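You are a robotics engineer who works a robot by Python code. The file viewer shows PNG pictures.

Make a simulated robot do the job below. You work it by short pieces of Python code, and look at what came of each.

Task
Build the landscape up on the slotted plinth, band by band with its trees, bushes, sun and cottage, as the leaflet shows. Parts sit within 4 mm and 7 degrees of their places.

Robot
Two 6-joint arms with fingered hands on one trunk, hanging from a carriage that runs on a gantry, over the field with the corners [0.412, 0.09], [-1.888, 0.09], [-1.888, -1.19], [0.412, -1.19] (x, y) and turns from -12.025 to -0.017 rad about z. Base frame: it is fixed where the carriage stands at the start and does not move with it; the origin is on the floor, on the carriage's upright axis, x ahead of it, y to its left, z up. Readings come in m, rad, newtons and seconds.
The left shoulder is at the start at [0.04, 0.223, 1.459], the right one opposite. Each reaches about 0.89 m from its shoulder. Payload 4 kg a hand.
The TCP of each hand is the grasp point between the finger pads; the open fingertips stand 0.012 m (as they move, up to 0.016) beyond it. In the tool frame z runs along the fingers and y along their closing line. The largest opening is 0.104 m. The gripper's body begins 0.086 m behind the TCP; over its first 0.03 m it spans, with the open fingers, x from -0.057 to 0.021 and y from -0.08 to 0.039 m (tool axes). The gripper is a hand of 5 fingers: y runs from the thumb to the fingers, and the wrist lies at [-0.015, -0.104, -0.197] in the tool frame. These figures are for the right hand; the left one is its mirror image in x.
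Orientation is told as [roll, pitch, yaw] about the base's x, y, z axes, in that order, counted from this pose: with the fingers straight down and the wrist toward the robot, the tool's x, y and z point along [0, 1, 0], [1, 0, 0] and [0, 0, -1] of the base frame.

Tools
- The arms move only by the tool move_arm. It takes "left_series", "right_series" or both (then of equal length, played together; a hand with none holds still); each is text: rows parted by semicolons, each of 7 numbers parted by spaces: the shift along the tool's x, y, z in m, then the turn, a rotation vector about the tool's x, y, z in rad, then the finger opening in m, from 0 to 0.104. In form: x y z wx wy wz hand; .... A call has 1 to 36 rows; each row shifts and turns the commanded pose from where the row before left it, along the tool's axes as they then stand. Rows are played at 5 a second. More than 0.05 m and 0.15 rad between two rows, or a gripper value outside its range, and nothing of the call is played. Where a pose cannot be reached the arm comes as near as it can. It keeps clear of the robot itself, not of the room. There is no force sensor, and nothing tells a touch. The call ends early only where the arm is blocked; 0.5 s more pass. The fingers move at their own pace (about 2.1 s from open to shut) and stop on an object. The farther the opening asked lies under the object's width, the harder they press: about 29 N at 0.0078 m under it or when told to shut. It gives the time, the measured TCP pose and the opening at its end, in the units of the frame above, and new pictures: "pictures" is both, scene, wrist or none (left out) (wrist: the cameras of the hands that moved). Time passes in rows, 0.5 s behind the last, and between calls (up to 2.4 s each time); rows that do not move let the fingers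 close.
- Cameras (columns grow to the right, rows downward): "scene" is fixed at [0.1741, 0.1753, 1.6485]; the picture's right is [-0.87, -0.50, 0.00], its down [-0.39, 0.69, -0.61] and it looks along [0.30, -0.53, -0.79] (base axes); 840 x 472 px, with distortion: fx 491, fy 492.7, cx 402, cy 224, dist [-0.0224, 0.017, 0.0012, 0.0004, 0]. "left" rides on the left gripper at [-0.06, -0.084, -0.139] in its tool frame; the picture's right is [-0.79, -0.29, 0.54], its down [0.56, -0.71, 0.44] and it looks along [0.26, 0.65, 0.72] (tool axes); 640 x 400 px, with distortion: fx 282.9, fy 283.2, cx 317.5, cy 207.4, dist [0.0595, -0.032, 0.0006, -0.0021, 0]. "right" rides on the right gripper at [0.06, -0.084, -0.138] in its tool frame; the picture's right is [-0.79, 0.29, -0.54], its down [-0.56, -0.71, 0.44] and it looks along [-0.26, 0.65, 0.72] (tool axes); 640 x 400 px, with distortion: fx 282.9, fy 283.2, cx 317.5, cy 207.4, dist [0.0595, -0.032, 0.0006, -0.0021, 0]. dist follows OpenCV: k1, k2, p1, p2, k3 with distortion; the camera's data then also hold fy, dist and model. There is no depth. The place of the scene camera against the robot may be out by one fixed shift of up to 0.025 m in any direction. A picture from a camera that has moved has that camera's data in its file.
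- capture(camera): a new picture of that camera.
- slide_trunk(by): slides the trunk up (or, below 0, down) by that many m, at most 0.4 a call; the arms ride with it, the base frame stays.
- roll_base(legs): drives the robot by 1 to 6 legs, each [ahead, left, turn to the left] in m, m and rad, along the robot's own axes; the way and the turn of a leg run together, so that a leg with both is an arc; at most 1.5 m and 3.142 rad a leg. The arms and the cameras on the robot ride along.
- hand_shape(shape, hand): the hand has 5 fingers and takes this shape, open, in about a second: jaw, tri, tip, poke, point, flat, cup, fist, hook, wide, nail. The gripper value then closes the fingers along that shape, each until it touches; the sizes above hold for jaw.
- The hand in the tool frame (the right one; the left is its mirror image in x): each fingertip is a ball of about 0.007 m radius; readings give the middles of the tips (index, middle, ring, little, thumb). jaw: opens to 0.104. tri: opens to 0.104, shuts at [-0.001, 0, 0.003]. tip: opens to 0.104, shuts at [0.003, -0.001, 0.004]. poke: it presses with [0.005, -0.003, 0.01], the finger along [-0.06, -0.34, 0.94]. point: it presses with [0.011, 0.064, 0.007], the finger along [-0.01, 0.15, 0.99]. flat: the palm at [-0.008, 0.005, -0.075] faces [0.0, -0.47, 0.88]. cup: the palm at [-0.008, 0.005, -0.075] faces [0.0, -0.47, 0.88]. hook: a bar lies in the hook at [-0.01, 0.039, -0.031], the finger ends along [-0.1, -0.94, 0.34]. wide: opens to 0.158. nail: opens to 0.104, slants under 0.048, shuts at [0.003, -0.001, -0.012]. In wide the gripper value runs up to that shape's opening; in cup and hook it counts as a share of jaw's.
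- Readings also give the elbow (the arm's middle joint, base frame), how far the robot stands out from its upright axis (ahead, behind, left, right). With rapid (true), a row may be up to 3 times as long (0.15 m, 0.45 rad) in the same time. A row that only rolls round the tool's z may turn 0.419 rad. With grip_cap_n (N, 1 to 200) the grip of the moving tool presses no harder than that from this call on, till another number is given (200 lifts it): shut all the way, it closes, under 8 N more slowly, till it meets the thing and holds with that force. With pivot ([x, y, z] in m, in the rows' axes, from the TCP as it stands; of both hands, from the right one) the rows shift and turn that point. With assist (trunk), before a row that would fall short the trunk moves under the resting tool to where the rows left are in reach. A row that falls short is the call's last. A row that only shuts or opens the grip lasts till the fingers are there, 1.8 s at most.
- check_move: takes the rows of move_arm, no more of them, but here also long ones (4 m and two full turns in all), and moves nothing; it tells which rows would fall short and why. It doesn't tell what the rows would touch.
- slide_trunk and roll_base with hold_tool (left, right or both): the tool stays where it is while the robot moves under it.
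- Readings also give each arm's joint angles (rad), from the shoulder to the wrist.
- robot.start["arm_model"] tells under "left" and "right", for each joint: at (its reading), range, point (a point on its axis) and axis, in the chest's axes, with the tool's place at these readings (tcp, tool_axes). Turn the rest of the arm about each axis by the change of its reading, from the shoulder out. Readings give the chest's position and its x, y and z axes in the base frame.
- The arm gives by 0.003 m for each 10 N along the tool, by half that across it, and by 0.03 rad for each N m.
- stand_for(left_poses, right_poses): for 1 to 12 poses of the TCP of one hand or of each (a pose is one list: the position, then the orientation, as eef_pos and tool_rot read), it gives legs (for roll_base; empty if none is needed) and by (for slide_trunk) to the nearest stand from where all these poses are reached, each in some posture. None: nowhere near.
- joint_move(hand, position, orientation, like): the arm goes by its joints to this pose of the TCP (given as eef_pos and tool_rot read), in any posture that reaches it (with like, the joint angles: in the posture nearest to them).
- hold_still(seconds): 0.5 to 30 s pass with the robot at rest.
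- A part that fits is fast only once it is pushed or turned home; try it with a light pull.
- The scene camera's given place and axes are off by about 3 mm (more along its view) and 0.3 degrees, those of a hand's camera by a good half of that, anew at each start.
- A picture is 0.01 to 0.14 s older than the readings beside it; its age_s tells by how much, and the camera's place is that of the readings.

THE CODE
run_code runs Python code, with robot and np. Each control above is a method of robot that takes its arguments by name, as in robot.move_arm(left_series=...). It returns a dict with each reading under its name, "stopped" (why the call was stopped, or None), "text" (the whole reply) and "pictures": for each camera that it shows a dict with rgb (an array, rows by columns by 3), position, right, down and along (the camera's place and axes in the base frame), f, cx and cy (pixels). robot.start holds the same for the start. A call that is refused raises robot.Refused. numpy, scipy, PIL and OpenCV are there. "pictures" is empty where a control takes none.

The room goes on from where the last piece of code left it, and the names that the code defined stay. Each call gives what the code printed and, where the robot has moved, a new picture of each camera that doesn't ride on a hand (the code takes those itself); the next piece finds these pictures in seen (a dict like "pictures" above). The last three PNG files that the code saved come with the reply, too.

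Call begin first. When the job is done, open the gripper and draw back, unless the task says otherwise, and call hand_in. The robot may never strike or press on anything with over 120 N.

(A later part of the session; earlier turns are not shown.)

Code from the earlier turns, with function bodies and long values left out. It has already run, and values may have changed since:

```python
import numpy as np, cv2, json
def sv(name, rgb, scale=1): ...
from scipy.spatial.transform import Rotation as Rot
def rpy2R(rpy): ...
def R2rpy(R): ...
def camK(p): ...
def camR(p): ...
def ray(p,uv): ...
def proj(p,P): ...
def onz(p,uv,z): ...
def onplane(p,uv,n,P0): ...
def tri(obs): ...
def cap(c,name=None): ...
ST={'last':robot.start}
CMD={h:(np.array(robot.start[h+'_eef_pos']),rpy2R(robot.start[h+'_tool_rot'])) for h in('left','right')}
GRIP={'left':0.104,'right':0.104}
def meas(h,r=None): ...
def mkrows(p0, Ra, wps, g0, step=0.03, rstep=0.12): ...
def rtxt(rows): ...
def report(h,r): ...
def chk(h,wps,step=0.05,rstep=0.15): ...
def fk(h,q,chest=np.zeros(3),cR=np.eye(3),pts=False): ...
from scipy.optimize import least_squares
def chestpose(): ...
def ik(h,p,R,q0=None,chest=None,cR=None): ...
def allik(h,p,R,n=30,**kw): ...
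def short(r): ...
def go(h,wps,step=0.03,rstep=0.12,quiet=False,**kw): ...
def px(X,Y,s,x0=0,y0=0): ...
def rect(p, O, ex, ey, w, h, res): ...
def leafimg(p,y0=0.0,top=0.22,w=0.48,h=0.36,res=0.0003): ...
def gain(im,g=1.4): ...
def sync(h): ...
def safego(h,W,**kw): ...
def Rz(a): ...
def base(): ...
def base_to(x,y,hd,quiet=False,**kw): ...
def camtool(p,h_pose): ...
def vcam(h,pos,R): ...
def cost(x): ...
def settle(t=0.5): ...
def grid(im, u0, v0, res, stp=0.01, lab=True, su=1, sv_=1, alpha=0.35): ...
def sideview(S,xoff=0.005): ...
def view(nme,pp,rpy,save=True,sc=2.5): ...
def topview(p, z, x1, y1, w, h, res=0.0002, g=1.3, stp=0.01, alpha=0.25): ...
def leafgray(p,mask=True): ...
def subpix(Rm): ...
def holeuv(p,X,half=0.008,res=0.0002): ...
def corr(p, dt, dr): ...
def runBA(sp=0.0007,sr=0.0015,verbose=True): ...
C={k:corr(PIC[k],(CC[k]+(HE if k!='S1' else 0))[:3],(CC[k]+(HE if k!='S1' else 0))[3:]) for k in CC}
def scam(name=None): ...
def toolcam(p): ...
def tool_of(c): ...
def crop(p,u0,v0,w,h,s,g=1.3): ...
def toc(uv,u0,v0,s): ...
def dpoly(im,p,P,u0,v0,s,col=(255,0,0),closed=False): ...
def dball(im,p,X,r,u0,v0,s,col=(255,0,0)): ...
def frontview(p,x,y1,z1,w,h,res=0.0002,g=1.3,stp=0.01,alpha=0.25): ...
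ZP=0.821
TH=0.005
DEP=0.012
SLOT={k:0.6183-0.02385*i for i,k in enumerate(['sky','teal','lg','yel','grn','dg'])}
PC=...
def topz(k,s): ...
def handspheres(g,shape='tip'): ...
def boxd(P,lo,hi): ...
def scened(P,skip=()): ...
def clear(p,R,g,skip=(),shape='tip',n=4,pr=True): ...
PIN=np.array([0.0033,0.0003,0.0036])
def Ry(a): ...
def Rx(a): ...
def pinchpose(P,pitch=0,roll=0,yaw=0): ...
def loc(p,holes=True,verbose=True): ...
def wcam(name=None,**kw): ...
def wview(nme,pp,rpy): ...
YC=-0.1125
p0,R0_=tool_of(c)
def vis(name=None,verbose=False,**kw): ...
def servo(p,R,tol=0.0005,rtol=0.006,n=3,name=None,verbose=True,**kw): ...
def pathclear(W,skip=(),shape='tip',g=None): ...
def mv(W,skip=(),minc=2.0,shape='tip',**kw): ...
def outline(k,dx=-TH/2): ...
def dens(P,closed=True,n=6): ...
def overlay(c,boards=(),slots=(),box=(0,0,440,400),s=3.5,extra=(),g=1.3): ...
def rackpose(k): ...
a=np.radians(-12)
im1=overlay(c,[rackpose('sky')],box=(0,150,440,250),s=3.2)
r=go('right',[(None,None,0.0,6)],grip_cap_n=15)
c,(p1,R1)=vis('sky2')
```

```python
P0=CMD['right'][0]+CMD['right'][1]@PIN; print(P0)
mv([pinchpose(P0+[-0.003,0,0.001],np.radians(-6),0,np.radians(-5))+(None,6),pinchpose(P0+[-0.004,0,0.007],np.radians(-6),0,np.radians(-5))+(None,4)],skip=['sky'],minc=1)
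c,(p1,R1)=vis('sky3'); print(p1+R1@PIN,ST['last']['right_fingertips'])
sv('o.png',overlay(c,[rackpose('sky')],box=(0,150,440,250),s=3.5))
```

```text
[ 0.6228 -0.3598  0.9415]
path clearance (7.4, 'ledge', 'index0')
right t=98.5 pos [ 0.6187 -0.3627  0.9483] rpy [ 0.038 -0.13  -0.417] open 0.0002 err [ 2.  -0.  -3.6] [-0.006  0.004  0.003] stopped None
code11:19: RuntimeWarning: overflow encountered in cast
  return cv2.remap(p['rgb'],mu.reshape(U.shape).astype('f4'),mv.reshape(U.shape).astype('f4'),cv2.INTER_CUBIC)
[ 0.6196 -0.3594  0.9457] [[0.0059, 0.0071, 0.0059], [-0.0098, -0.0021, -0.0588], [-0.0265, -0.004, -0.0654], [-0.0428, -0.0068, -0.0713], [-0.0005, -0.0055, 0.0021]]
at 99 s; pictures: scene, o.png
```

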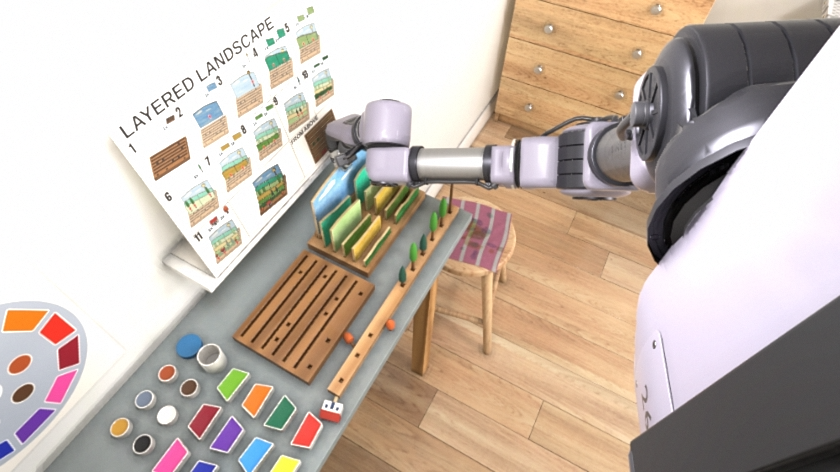

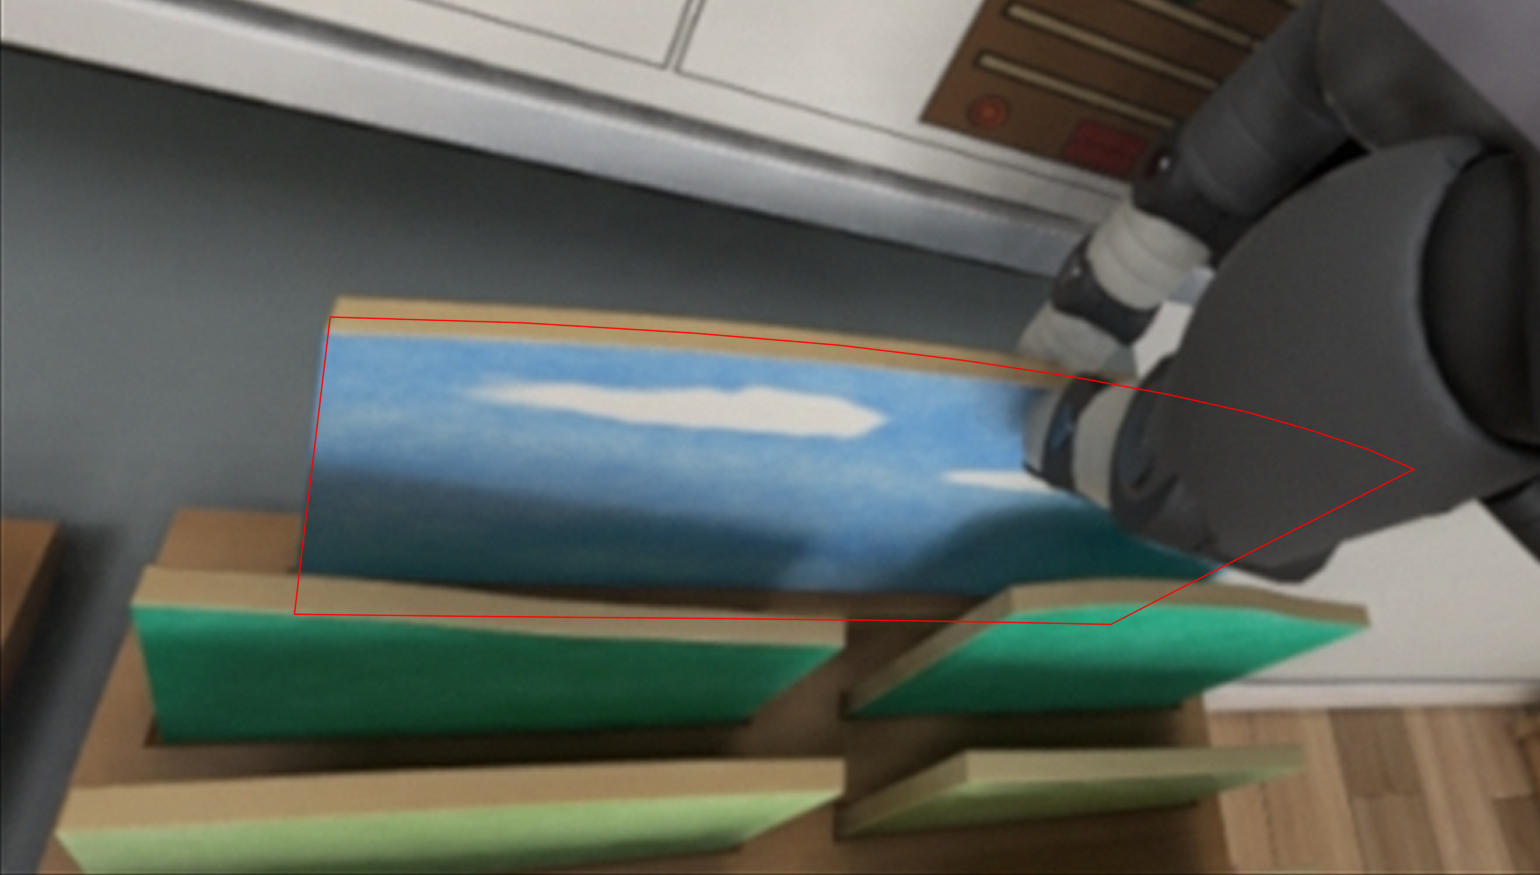

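```python
from scipy.ndimage import map_coordinates
def chroma(rgb):
    f=cv2.GaussianBlur(rgb.astype('f4'),(0,0),0.6)+4; return f/f.sum(2,keepdims=True), f.sum(2)
def handmask(c):
    # pixels covered by the hand, from the sphere model (thumb, palm) in tool axes
    S,r,N=handspheres(max(GRIP['right'],0.001)); tc=toolcam(c); m=np.zeros((400,640),'u1')
    cv2.fillPoly(m,[np.array([[330,265],[345,240],[375,205],[378,150],[390,118],[640,118],[640,400],[470,400],[440,300],[385,320],[375,342],[330,330],[300,315],[283,295],[283,265],[300,250]])],1)
    return m
def fitboard(c,k,o,Rb,edges='TLBR',pin=None,rng=(6,3,2),verbose=True,zmin=ZP+0.001,sig=(0.01,0.1),skipB=()):
    ch,lum=chroma(c['rgb']); hm=handmask(c); O=outline(k); v=PC[k]
    segs={'T':O[:11],'R':O[10:12],'B':O[11:13],'L':O[[12,0]]}; pts=[];tan=[];tag=[]
    for e in edges:
        P=dens(segs[e],False,3 if e=='T' else 24); T=np.gradient(P,axis=0); pts+=list(P[2:-2]); tan+=list(T[2:-2]); tag+=[e]*(len(P)-4)
    pts=np.array(pts);tan=np.array(tan);tag=np.array(tag); cen=O.mean(0); piv=cen if pin is None else Rb.T@(pin-o)
    def pose(x):
        R=Rb@Rot.from_rotvec(x[3:]).as_matrix(); return o+Rb@piv+Rb@x[:3]-R@piv,R
    x=np.zeros(6)
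    for rr in rng:
        o1,R1=pose(x); W=o1+pts@R1.T; U=proj(c,W); T=proj(c,W+tan@R1.T*0.1)-U; T/=np.linalg.norm(T,axis=1)[:,None]; Nn=np.c_[T[:,1],-T[:,0]]
        Nn*=np.sign(((U-proj(c,o1+(pts+0.05*(cen-pts))@R1.T))*Nn).sum(1))[:,None]
        ts=np.arange(-rr-3,rr+3.01,0.25); ok=[];tg=[]
        for i in range(len(U)):
            L=U[i]+ts[:,None]*Nn[i]
            if W[i,2]<zmin or L.min()<1 or L[:,0].max()>638 or L[:,1].max()>398 or hm[L[:,1].astype(int),L[:,0].astype(int)].any(): continue
            A=np.stack([map_coordinates(ch[...,j],[L[:,1],L[:,0]],order=1) for j in range(3)],1); sgn=A@COL[v['band']]
            d=sgn[:-8]-sgn[8:]; tt=ts[4:-4]; d=np.where(np.abs(tt)<=rr,d,-1); j=np.argmax(d)
            if d[j]<0.012 or j==0 or j==len(d)-1 or d[j-1]<-0.5 or d[j+1]<-0.5: continue
            ok.append(i); tg.append(U[i]+tt[j]*Nn[i])
        ok=np.array(ok); tg=np.array(tg)
        def f(x):
            o1,R1=pose(x); e=((proj(c,o1+pts[ok]@R1.T)-tg)*Nn[ok]).sum(1)
            return np.r_[e/0.4,x[0]/(sig[0] if pin is None else 0.0004),x[1:3]/sig[0],x[3:]/sig[1]]
        s=least_squares(f,x,loss='cauchy',f_scale=1.5,x_scale=[1e-3]*3+[1e-2]*3); x=s.x
    o1,R1=pose(x); e=f(x)[:len(ok)]*0.4; inl=np.abs(e)<0.8
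    if verbose: print('fit',k,{t:int(((tag[ok]==t)&inl).sum()) for t in edges},'rms',np.sqrt((e[inl]**2).mean()).round(2),'out',int((~inl).sum()),'bottom',o1,'rpy deg',np.round(np.degrees(Rot.from_matrix(R1).as_euler('xyz')),1))
    return o1,R1
nv=lambda v:np.array(v,float)/np.linalg.norm(v)
COL={'sky':nv([-1,0,1]),'teal':nv([-1,0.8,0.2]),'lg':nv([-0.7,1,-0.3]),'yel':nv([0.5,0.5,-1]),'grn':nv([-0.5,1,-0.5]),'dg':nv([-0.8,1,-0.2])}
for nme in['sky1','sky2','sky3']:
    c=C[nme]; p1,R1=tool_of(c); o,Rb=fitboard(c,'sky',np.array([0.6232,-0.3598,ZP-DEP]),np.eye(3),edges='TLR',rng=(7,3,2)); print('  top centre',o+Rb@[0,0,0.1415])
sv('o.png',overlay(c,[('sky',o,Rb),rackpose('tealR'),rackpose('lgL'),rackpose('tealL')],box=(0,150,440,250),s=3.5))
S=scam(); sv('s.png',overlay(S,[('sky',o,Rb),rackpose('dgR'),rackpose('dgL')],box=(290,120,150,170),s=6,g=1))
```

```text
fit sky {'T': 12, 'L': 18, 'R': 0} rms 0.24 out 0 bottom [ 0.6285 -0.3588  0.8117] rpy deg [ 0.3 -3.1  0.3]
  top centre [ 0.6208 -0.3596  0.953 ]
fit sky {'T': 12, 'L': 17, 'R': 0} rms 0.26 out 0 bottom [ 0.6326 -0.3583  0.8103] rpy deg [ 0.7 -4.8  0.9]
  top centre [ 0.6208 -0.3601  0.9513]
fit sky {'T': 11, 'L': 20, 'R': 0} rms 0.25 out 0 bottom [ 0.6296 -0.3589  0.8097] rpy deg [ 0.2 -3.8  0.5]
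  top centre [ 0.6203 -0.3595  0.9509]
at 99 s; pictures: o.png, s.png
```

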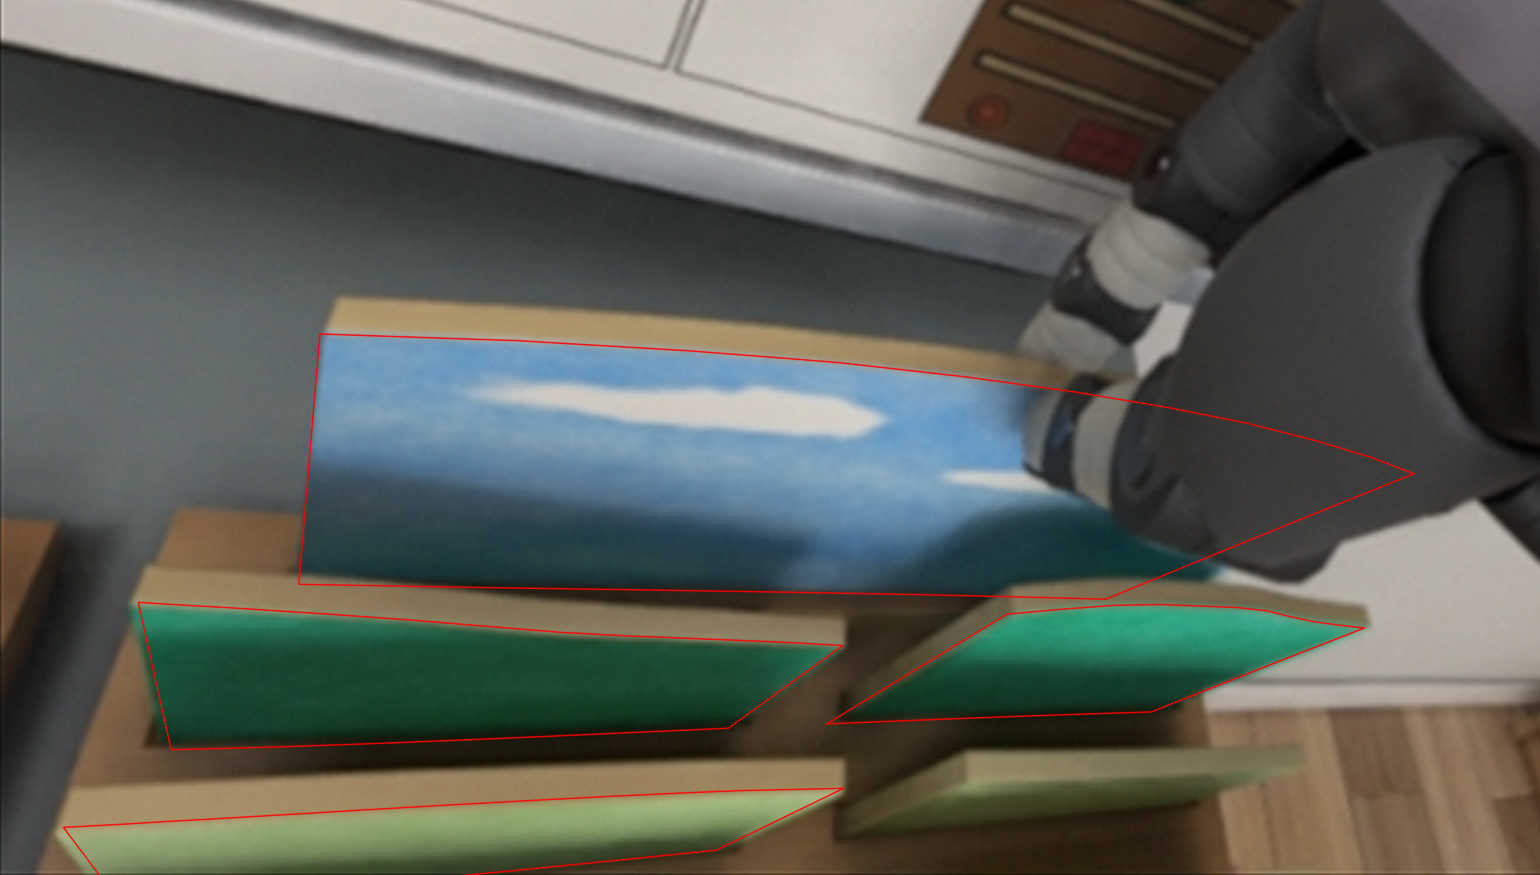

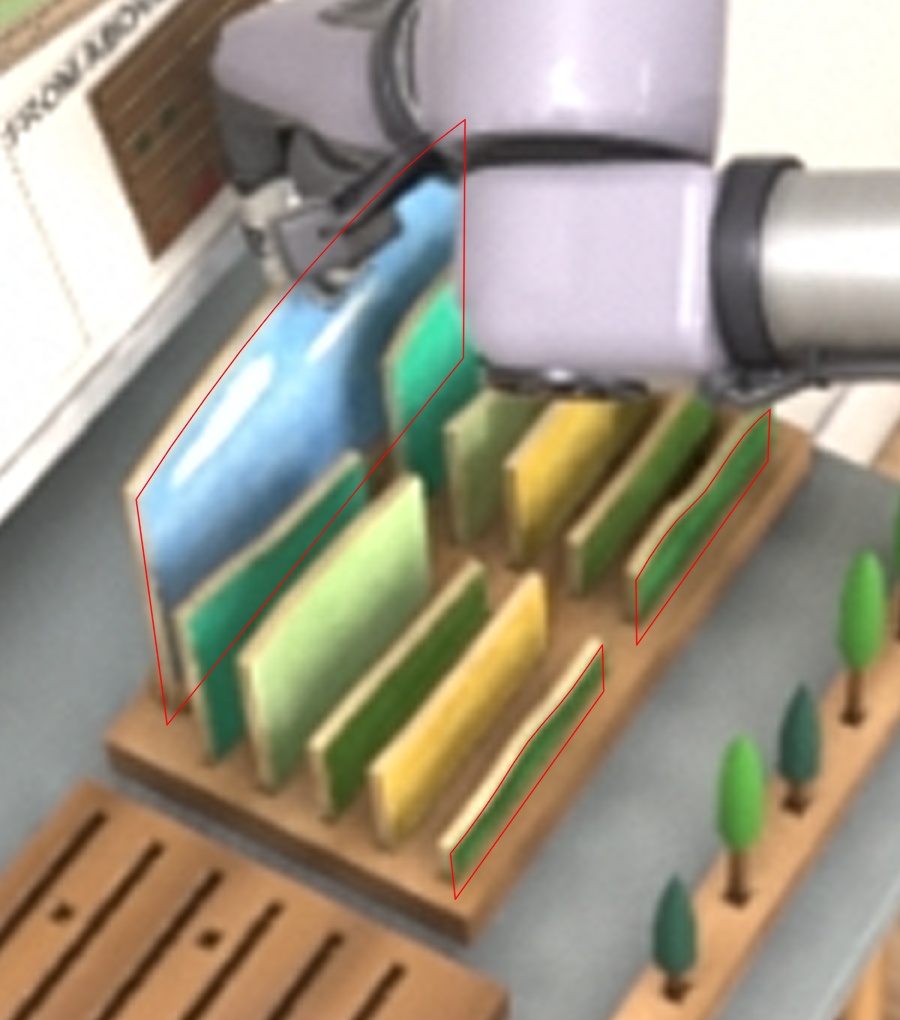

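```python
Sa=S
r=go('right',[(CMD['right'][0]+[0,0,0.006],None,None,4)]); settle(0.5)
c,(p1,R1)=vis('sky4',verbose=True); print(p1+R1@PIN,ST['last']['right_fingertips'])
Sb=scam()
a_=crop(C['sky3'],60,190,330,170,4.5); b_=crop(c,60,190,330,170,4.5)
sv('o.png',np.vstack([a_,b_]))
sv('s.png',np.hstack([crop(x,295,170,70,100,8,1) for x in (C['S1'],Sa,Sb)]))
```

```text
right t=99.8 pos [ 0.6186 -0.3633  0.9593] rpy [ 0.041 -0.135 -0.413] open 0.0002 err [ 1.9 -0.6  1.4] [-0.005 -0.001  0.008] stopped None
loc: leaf 16 holes [] corr [-0.4  1.  -1.9 -0.4 -0.9 -0.2] rms 0.12
[ 0.6202 -0.3597  0.9558] [[0.0056, 0.0021, 0.0032], [-0.0098, -0.0021, -0.0588], [-0.0265, -0.004, -0.0654], [-0.0428, -0.0068, -0.0713], [-0.0016, 0.0016, 0.0003]]
at 100 s; pictures: scene, o.png, s.png
```

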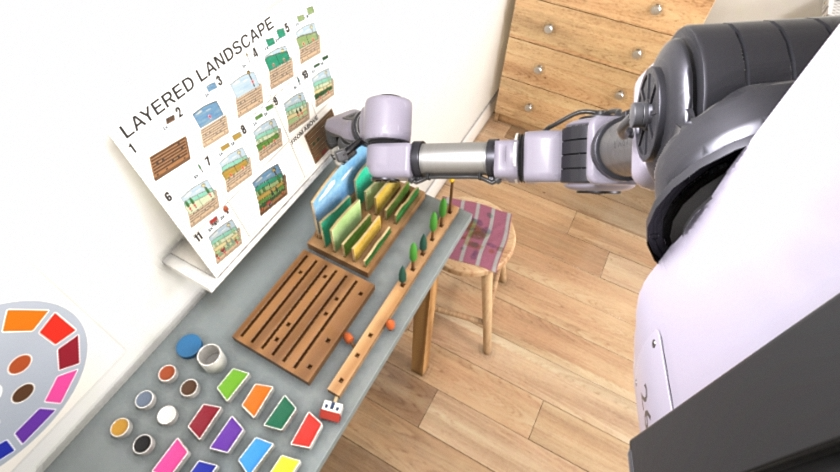

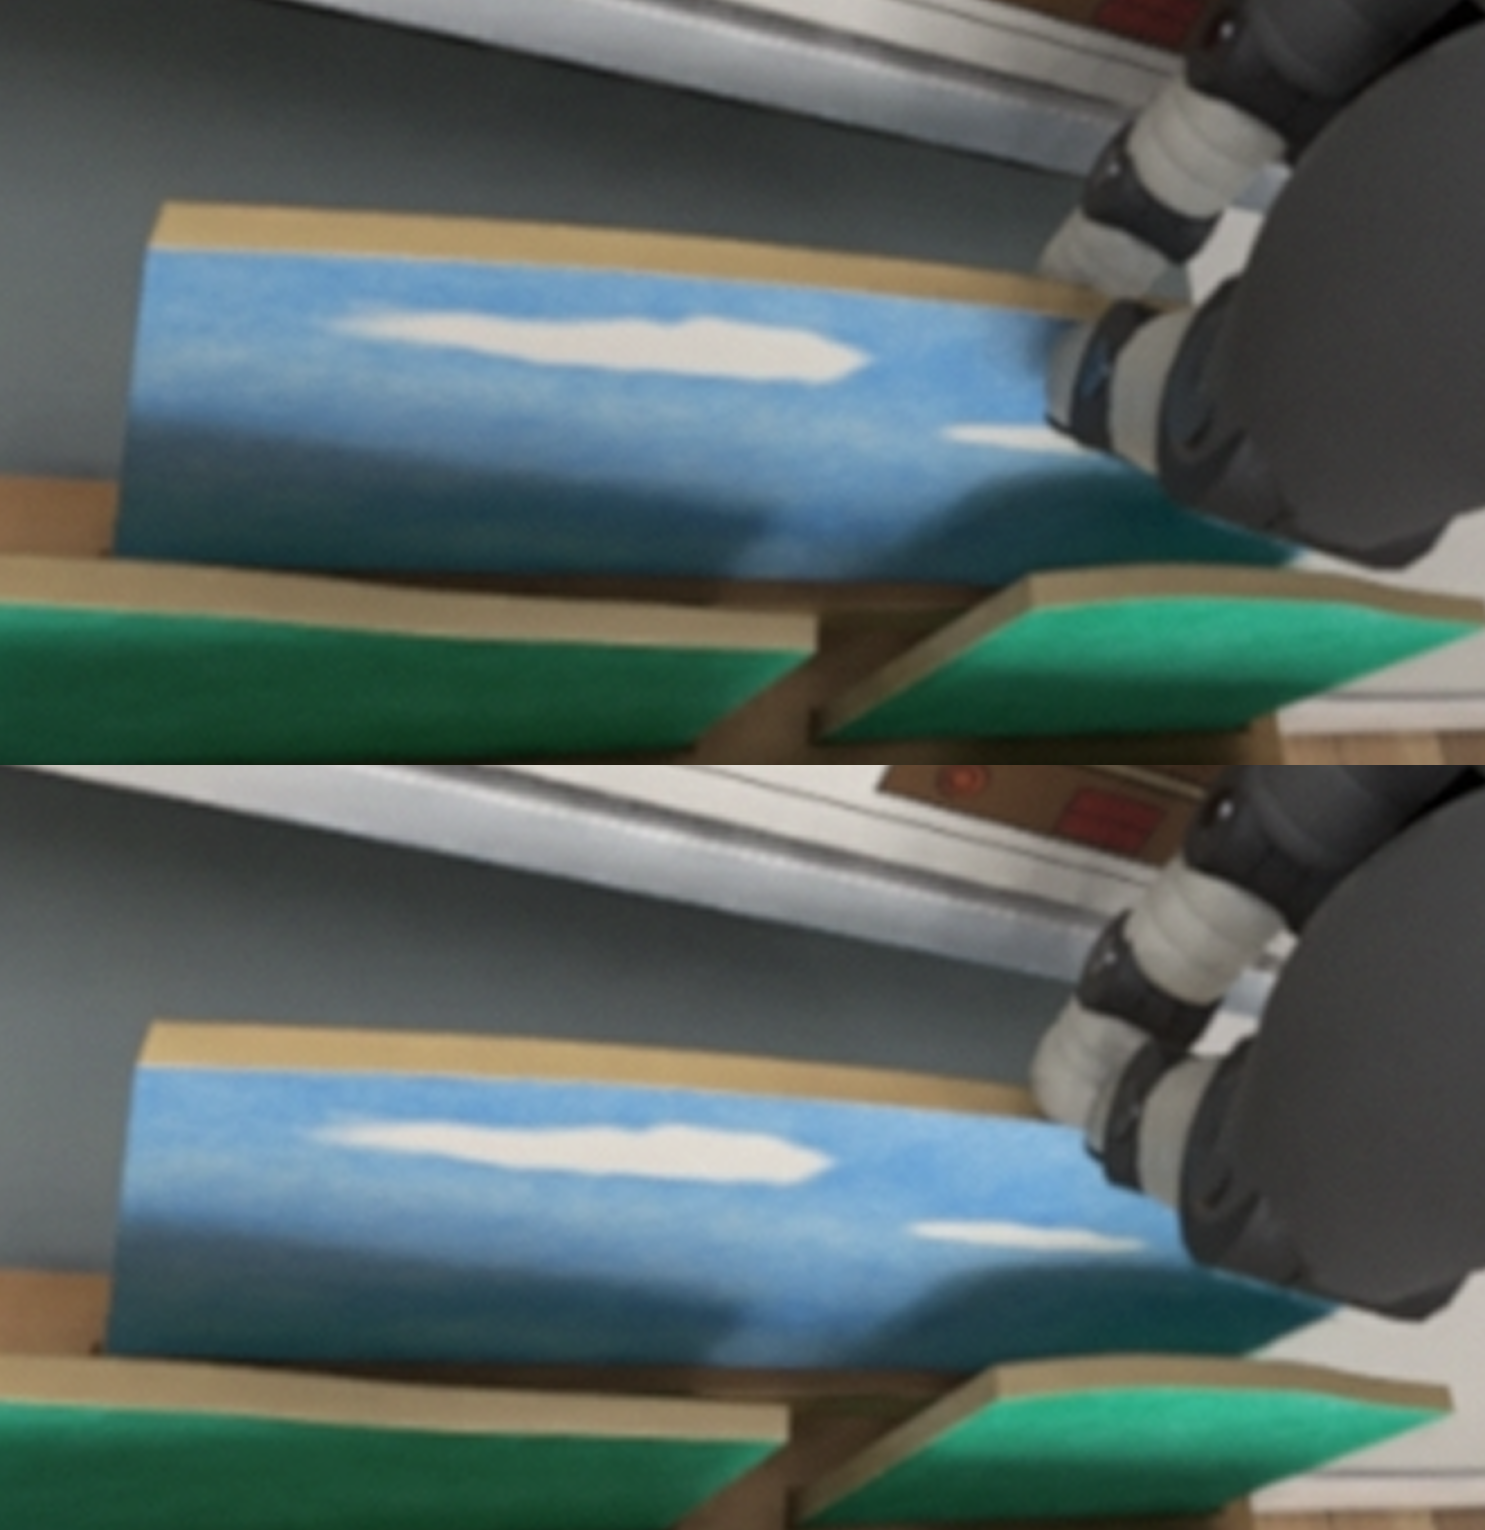

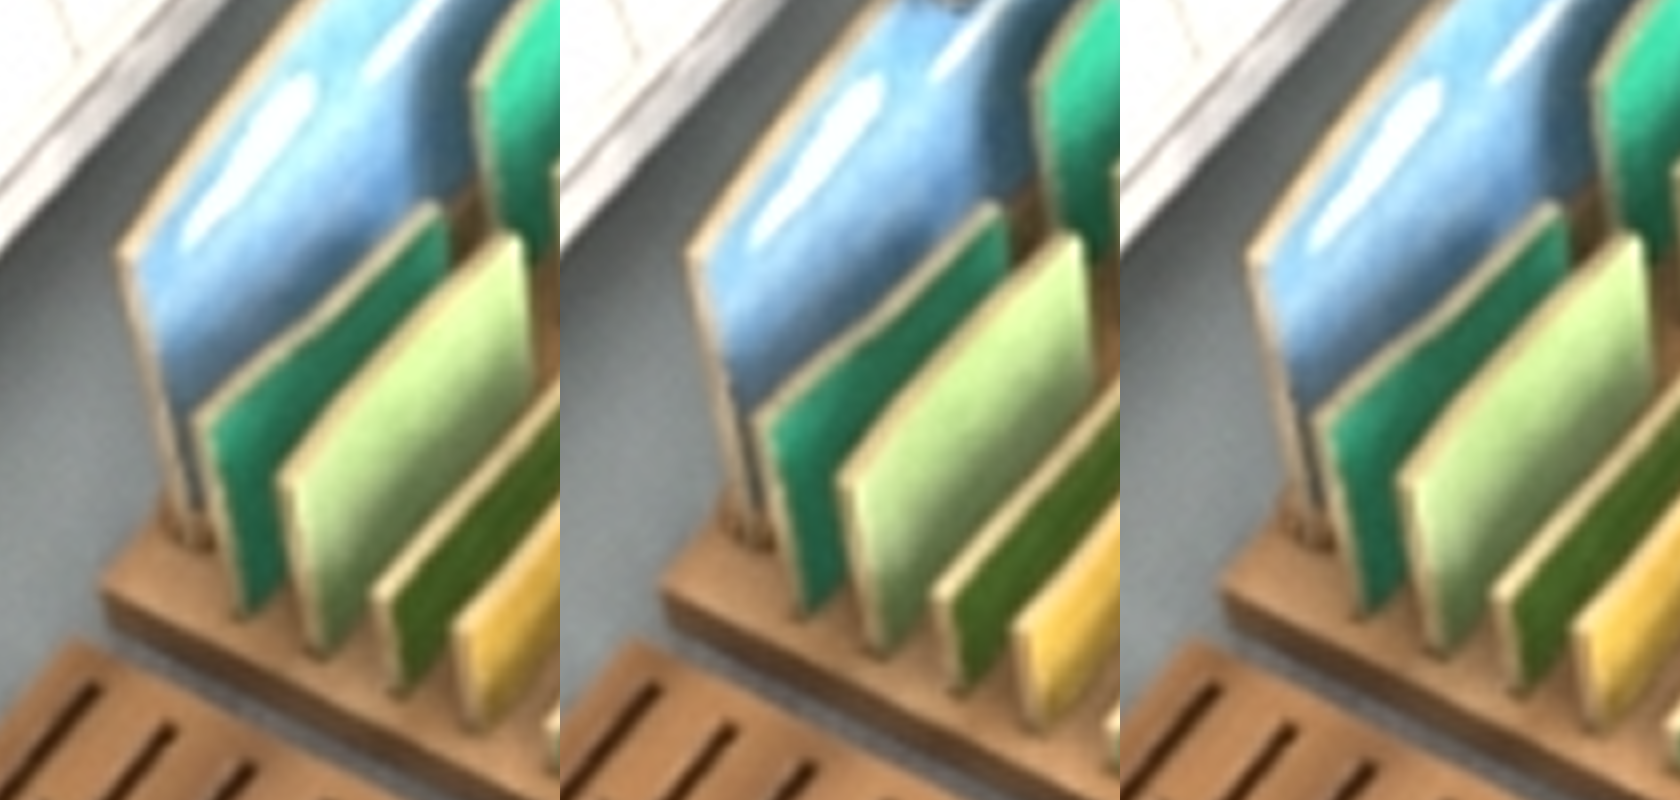

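```python
go('right',[(CMD['right'][0]+[-0.002,0,0.008],None,None,3),(None,None,0.014,8)])
PIN=np.array([0.0029,0.0002,0.0037]); nn=nv([0.0065,0.013,0.0006]); zz=np.array([0,0,-1.]); zz-=nn*(zz@nn); zz/=np.linalg.norm(zz); RTB=np.array([nn,np.cross(zz,nn),zz]).T
a=np.radians(-10)
for z in (0.941,0.938): clear(*pinchpose([0.6215,-0.3598,z],a),0.013,skip=['sky']); clear(*pinchpose([0.623,-0.3598,z],a),0.002,skip=['sky'])
c=servo(*pinchpose([0.6205,-0.3598,0.966],a),name='sky5')
print(ST['last']['right_opening'],ST['last']['right_fingertips'])
sv('o.png',overlay(c,[rackpose('sky'),rackpose('tealR'),rackpose('tealL')],box=(40,170,380,200),s=4.2))
```

```text
right t=103.1 pos [ 0.615  -0.3638  0.9658] rpy [ 0.039 -0.133 -0.417] open 0.0128 err [ 0.3 -1.1 -0.1] [-0.006  0.001  0.004] stopped None
[(4.4, 'ledge', 'index0'), (4.7, 'leaflet', 'index0'), (31.6, 'tealL', 'thumb0'), (50.8, 'tealR', 'thumb0')]
[(7.2, 'ledge', 'index0'), (7.6, 'leaflet', 'index0'), (33.4, 'tealL', 'thumb0'), (53.7, 'tealR', 'thumb0')]
[(3.6, 'ledge', 'index0'), (4.0, 'leaflet', 'index0'), (28.9, 'tealL', 'thumb0'), (47.9, 'tealR', 'thumb0')]
[(6.7, 'ledge', 'index0'), (7.0, 'leaflet', 'index0'), (30.7, 'tealL', 'thumb0'), (50.8, 'tealR', 'thumb0')]
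servo it 2 err mm [-0.48 -0.96  0.32] mrad [-7.8  3.1  3.7]
0.0128 [[0.0075, 0.0135, 0.0034], [-0.0099, -0.0042, -0.0464], [-0.0261, -0.0069, -0.0553], [-0.042, -0.009, -0.0619], [0.0004, -0.0151, 0.0027]]
at 105 s; pictures: scene, o.png
```

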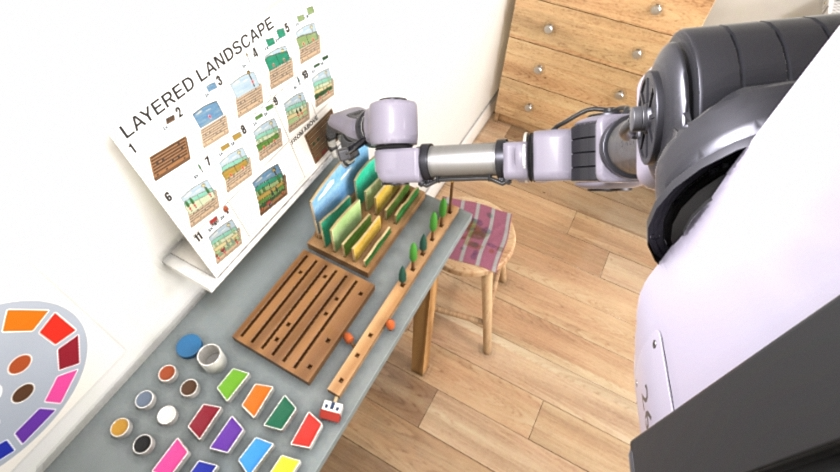

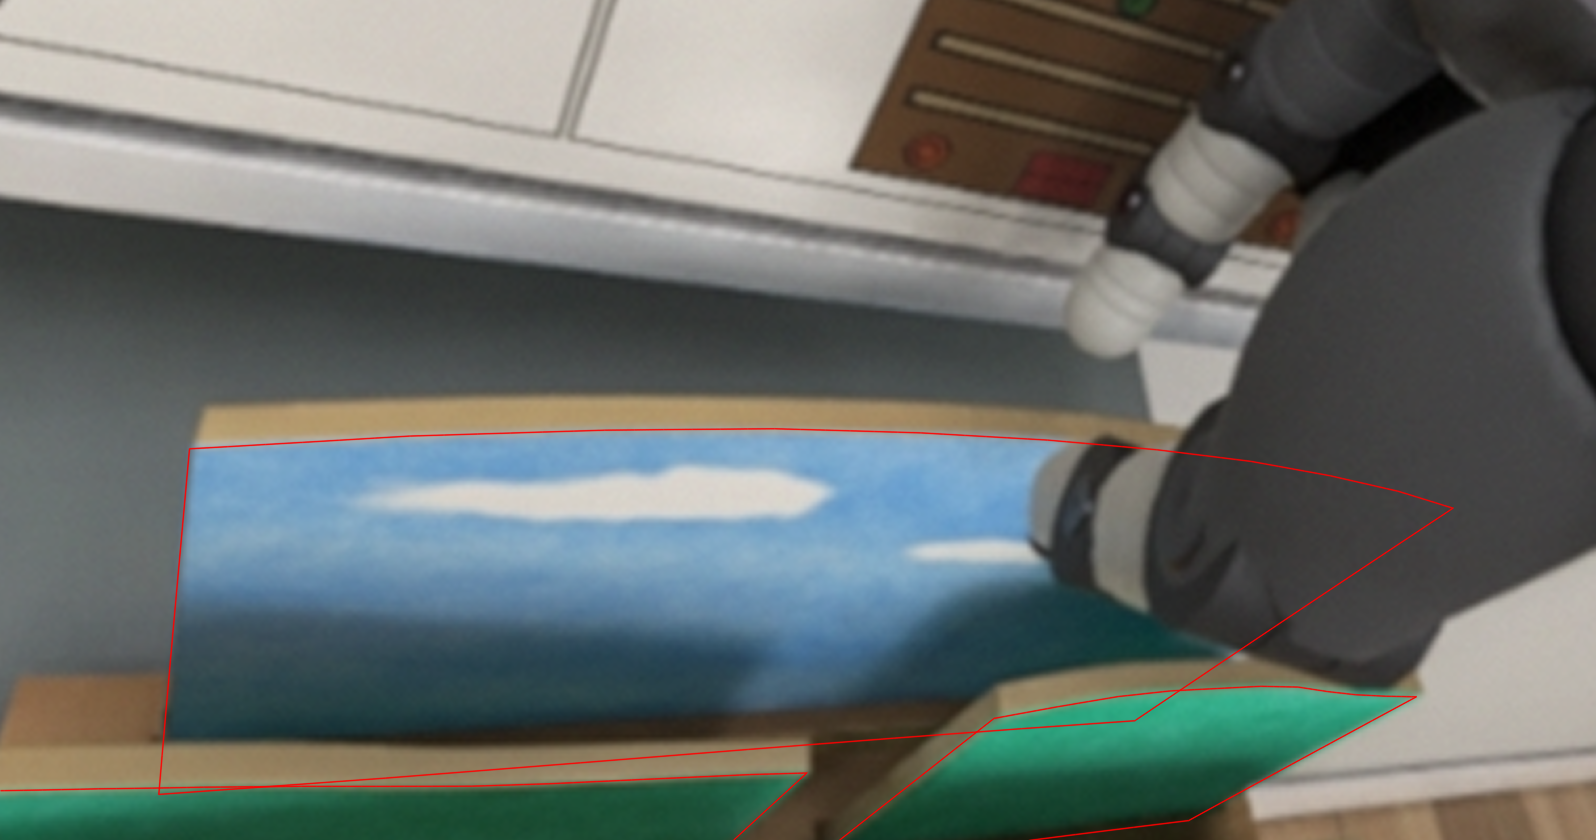

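```python
mv([pinchpose([0.6220,-0.3598,0.9385],a)],skip=['sky'],step=0.005)
c=servo(*pinchpose([0.6226,-0.3598,0.9385],a),name='sky6',n=2,rtol=0.012)
r=go('right',[(None,None,0.0,4)],grip_cap_n=15); print(r['right_fingertips'])
c,(p1,R1)=vis('sky7'); print(p1+R1@PIN); Sa=scam()
r=go('right',[(CMD['right'][0]+[0,0,0.005],None,None,3)]); print(r['right_fingertips'])
c,(p1,R1)=vis('sky8'); print(p1+R1@PIN); Sb=scam()
sv('o.png',np.vstack([overlay(C[x],[rackpose('sky')],box=(60,190,330,170),s=4.5) for x in('sky7','sky8')]))
sv('s.png',np.hstack([crop(x,295,170,70,100,8,1) for x in (C['S1'],Sa,Sb)]))
```

```text
path clearance (2.8, 'ledge', 'index0')
right t=106.6 pos [ 0.6186 -0.363   0.9411] rpy [ 0.089 -0.191 -0.467] open 0.0128 err [-1.2 -0.7 -0.7] [-0.007  0.005  0.004] stopped None
servo it 1 err mm [ 0.4   0.24 -0.74] mrad [ 4.1 -0.3  2.4]
right t=109.3 pos [ 0.621  -0.3625  0.9419] rpy [ 0.101 -0.189 -0.471] open 0.0 err [ 0.6 -0.2  0.1] [0.005 0.002 0.003] stopped None
[[0.0056, 0.0048, 0.0038], [-0.01, -0.0031, -0.0567], [-0.0265, -0.0063, -0.0643], [-0.0419, -0.008, -0.0689], [-0.0017, -0.0074, 0.0022]]
[ 0.6231 -0.3599  0.9378]
right t=110.2 pos [ 0.6209 -0.3624  0.9458] rpy [ 0.101 -0.189 -0.471] open 0.0 err [ 0.5 -0.1 -1. ] [0.005 0.002 0.003] stopped None
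[[0.0056, 0.0048, 0.0038], [-0.0096, -0.0026, -0.0593], [-0.0264, -0.005, -0.0653], [-0.0429, -0.0069, -0.0703], [-0.0017, -0.0074, 0.0022]]
[ 0.6229 -0.3597  0.9427]
at 110 s; pictures: scene, o.png, s.png
```

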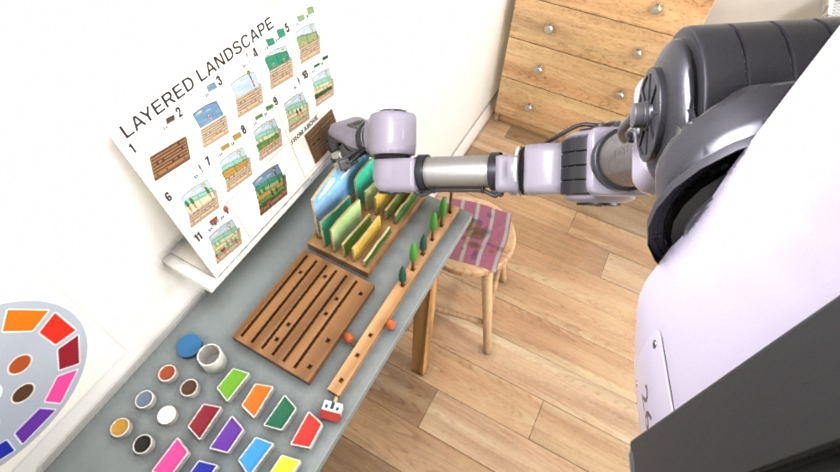

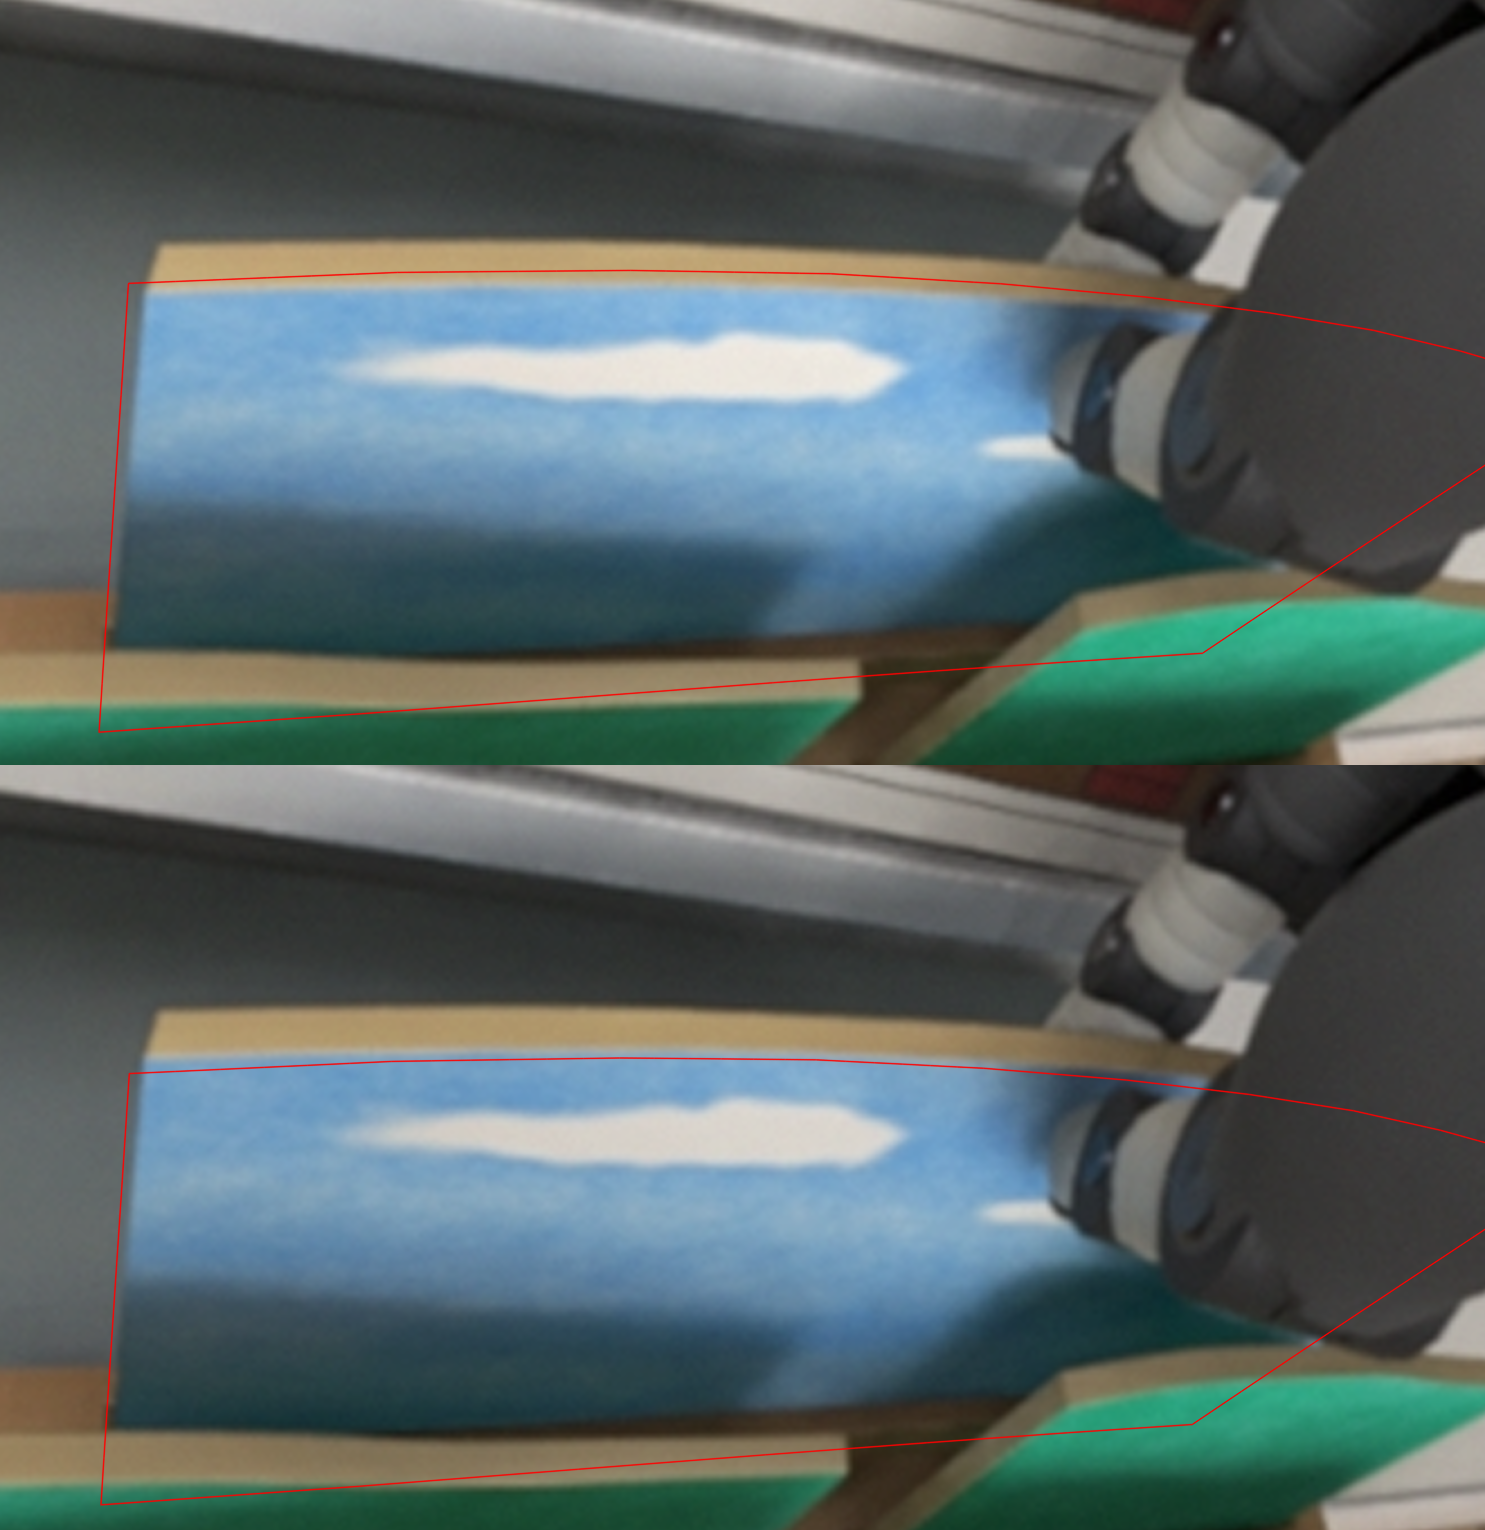

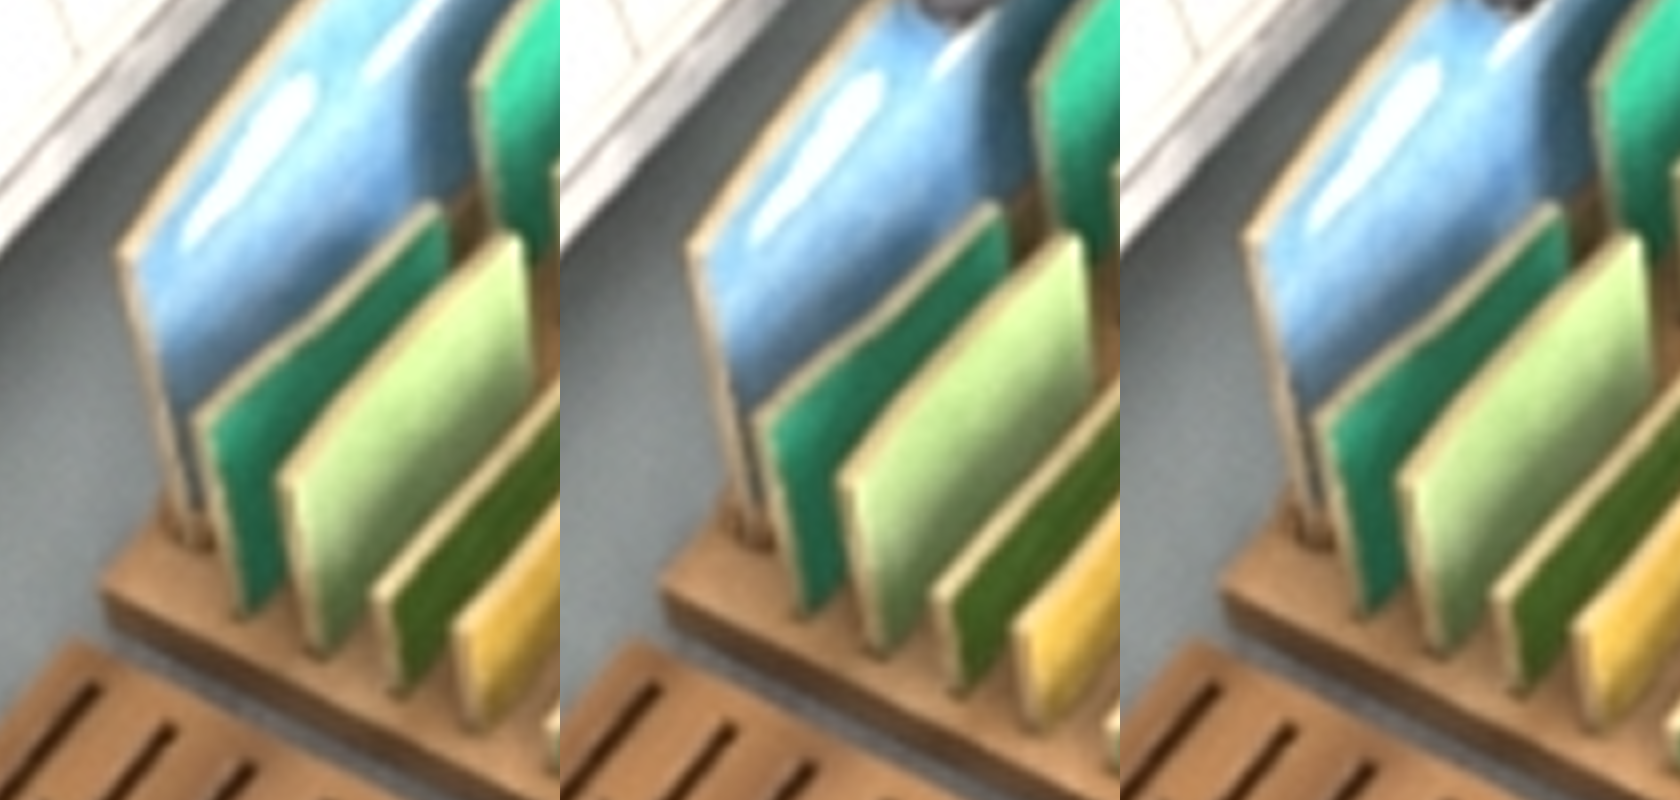

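```python
r=go('right',[(CMD['right'][0]+[0.001,0,0.005],None,None,3),(CMD['right'][0]+[0.001,0,0.022],None,None,5)]); print(r['right_fingertips']); settle(0.5)
c,(p1,R1)=vis('sky9'); print(p1+R1@PIN); Sb=scam()
sv('o.png',np.vstack([overlay(C[x],[rackpose('sky')],box=(60,190,330,170),s=4.5) for x in('sky9',)]))
sv('s.png',np.hstack([crop(x,295,130,100,140,6,1) for x in (Sa,Sb)]))
```

```text
right t=112.3 pos [ 0.6226 -0.3624  0.9668] rpy [ 0.101 -0.187 -0.471] open 0.0 err [ 1.2 -0.1 -2. ] [0.005 0.004 0.003] stopped None
[[0.0056, 0.0048, 0.0038], [-0.0096, -0.0026, -0.0593], [-0.0272, -0.0046, -0.0659], [-0.0429, -0.0069, -0.0703], [-0.0009, -0.0068, 0.0025]]
[ 0.624  -0.3594  0.9646]
at 113 s; pictures: scene, o.png, s.png
```

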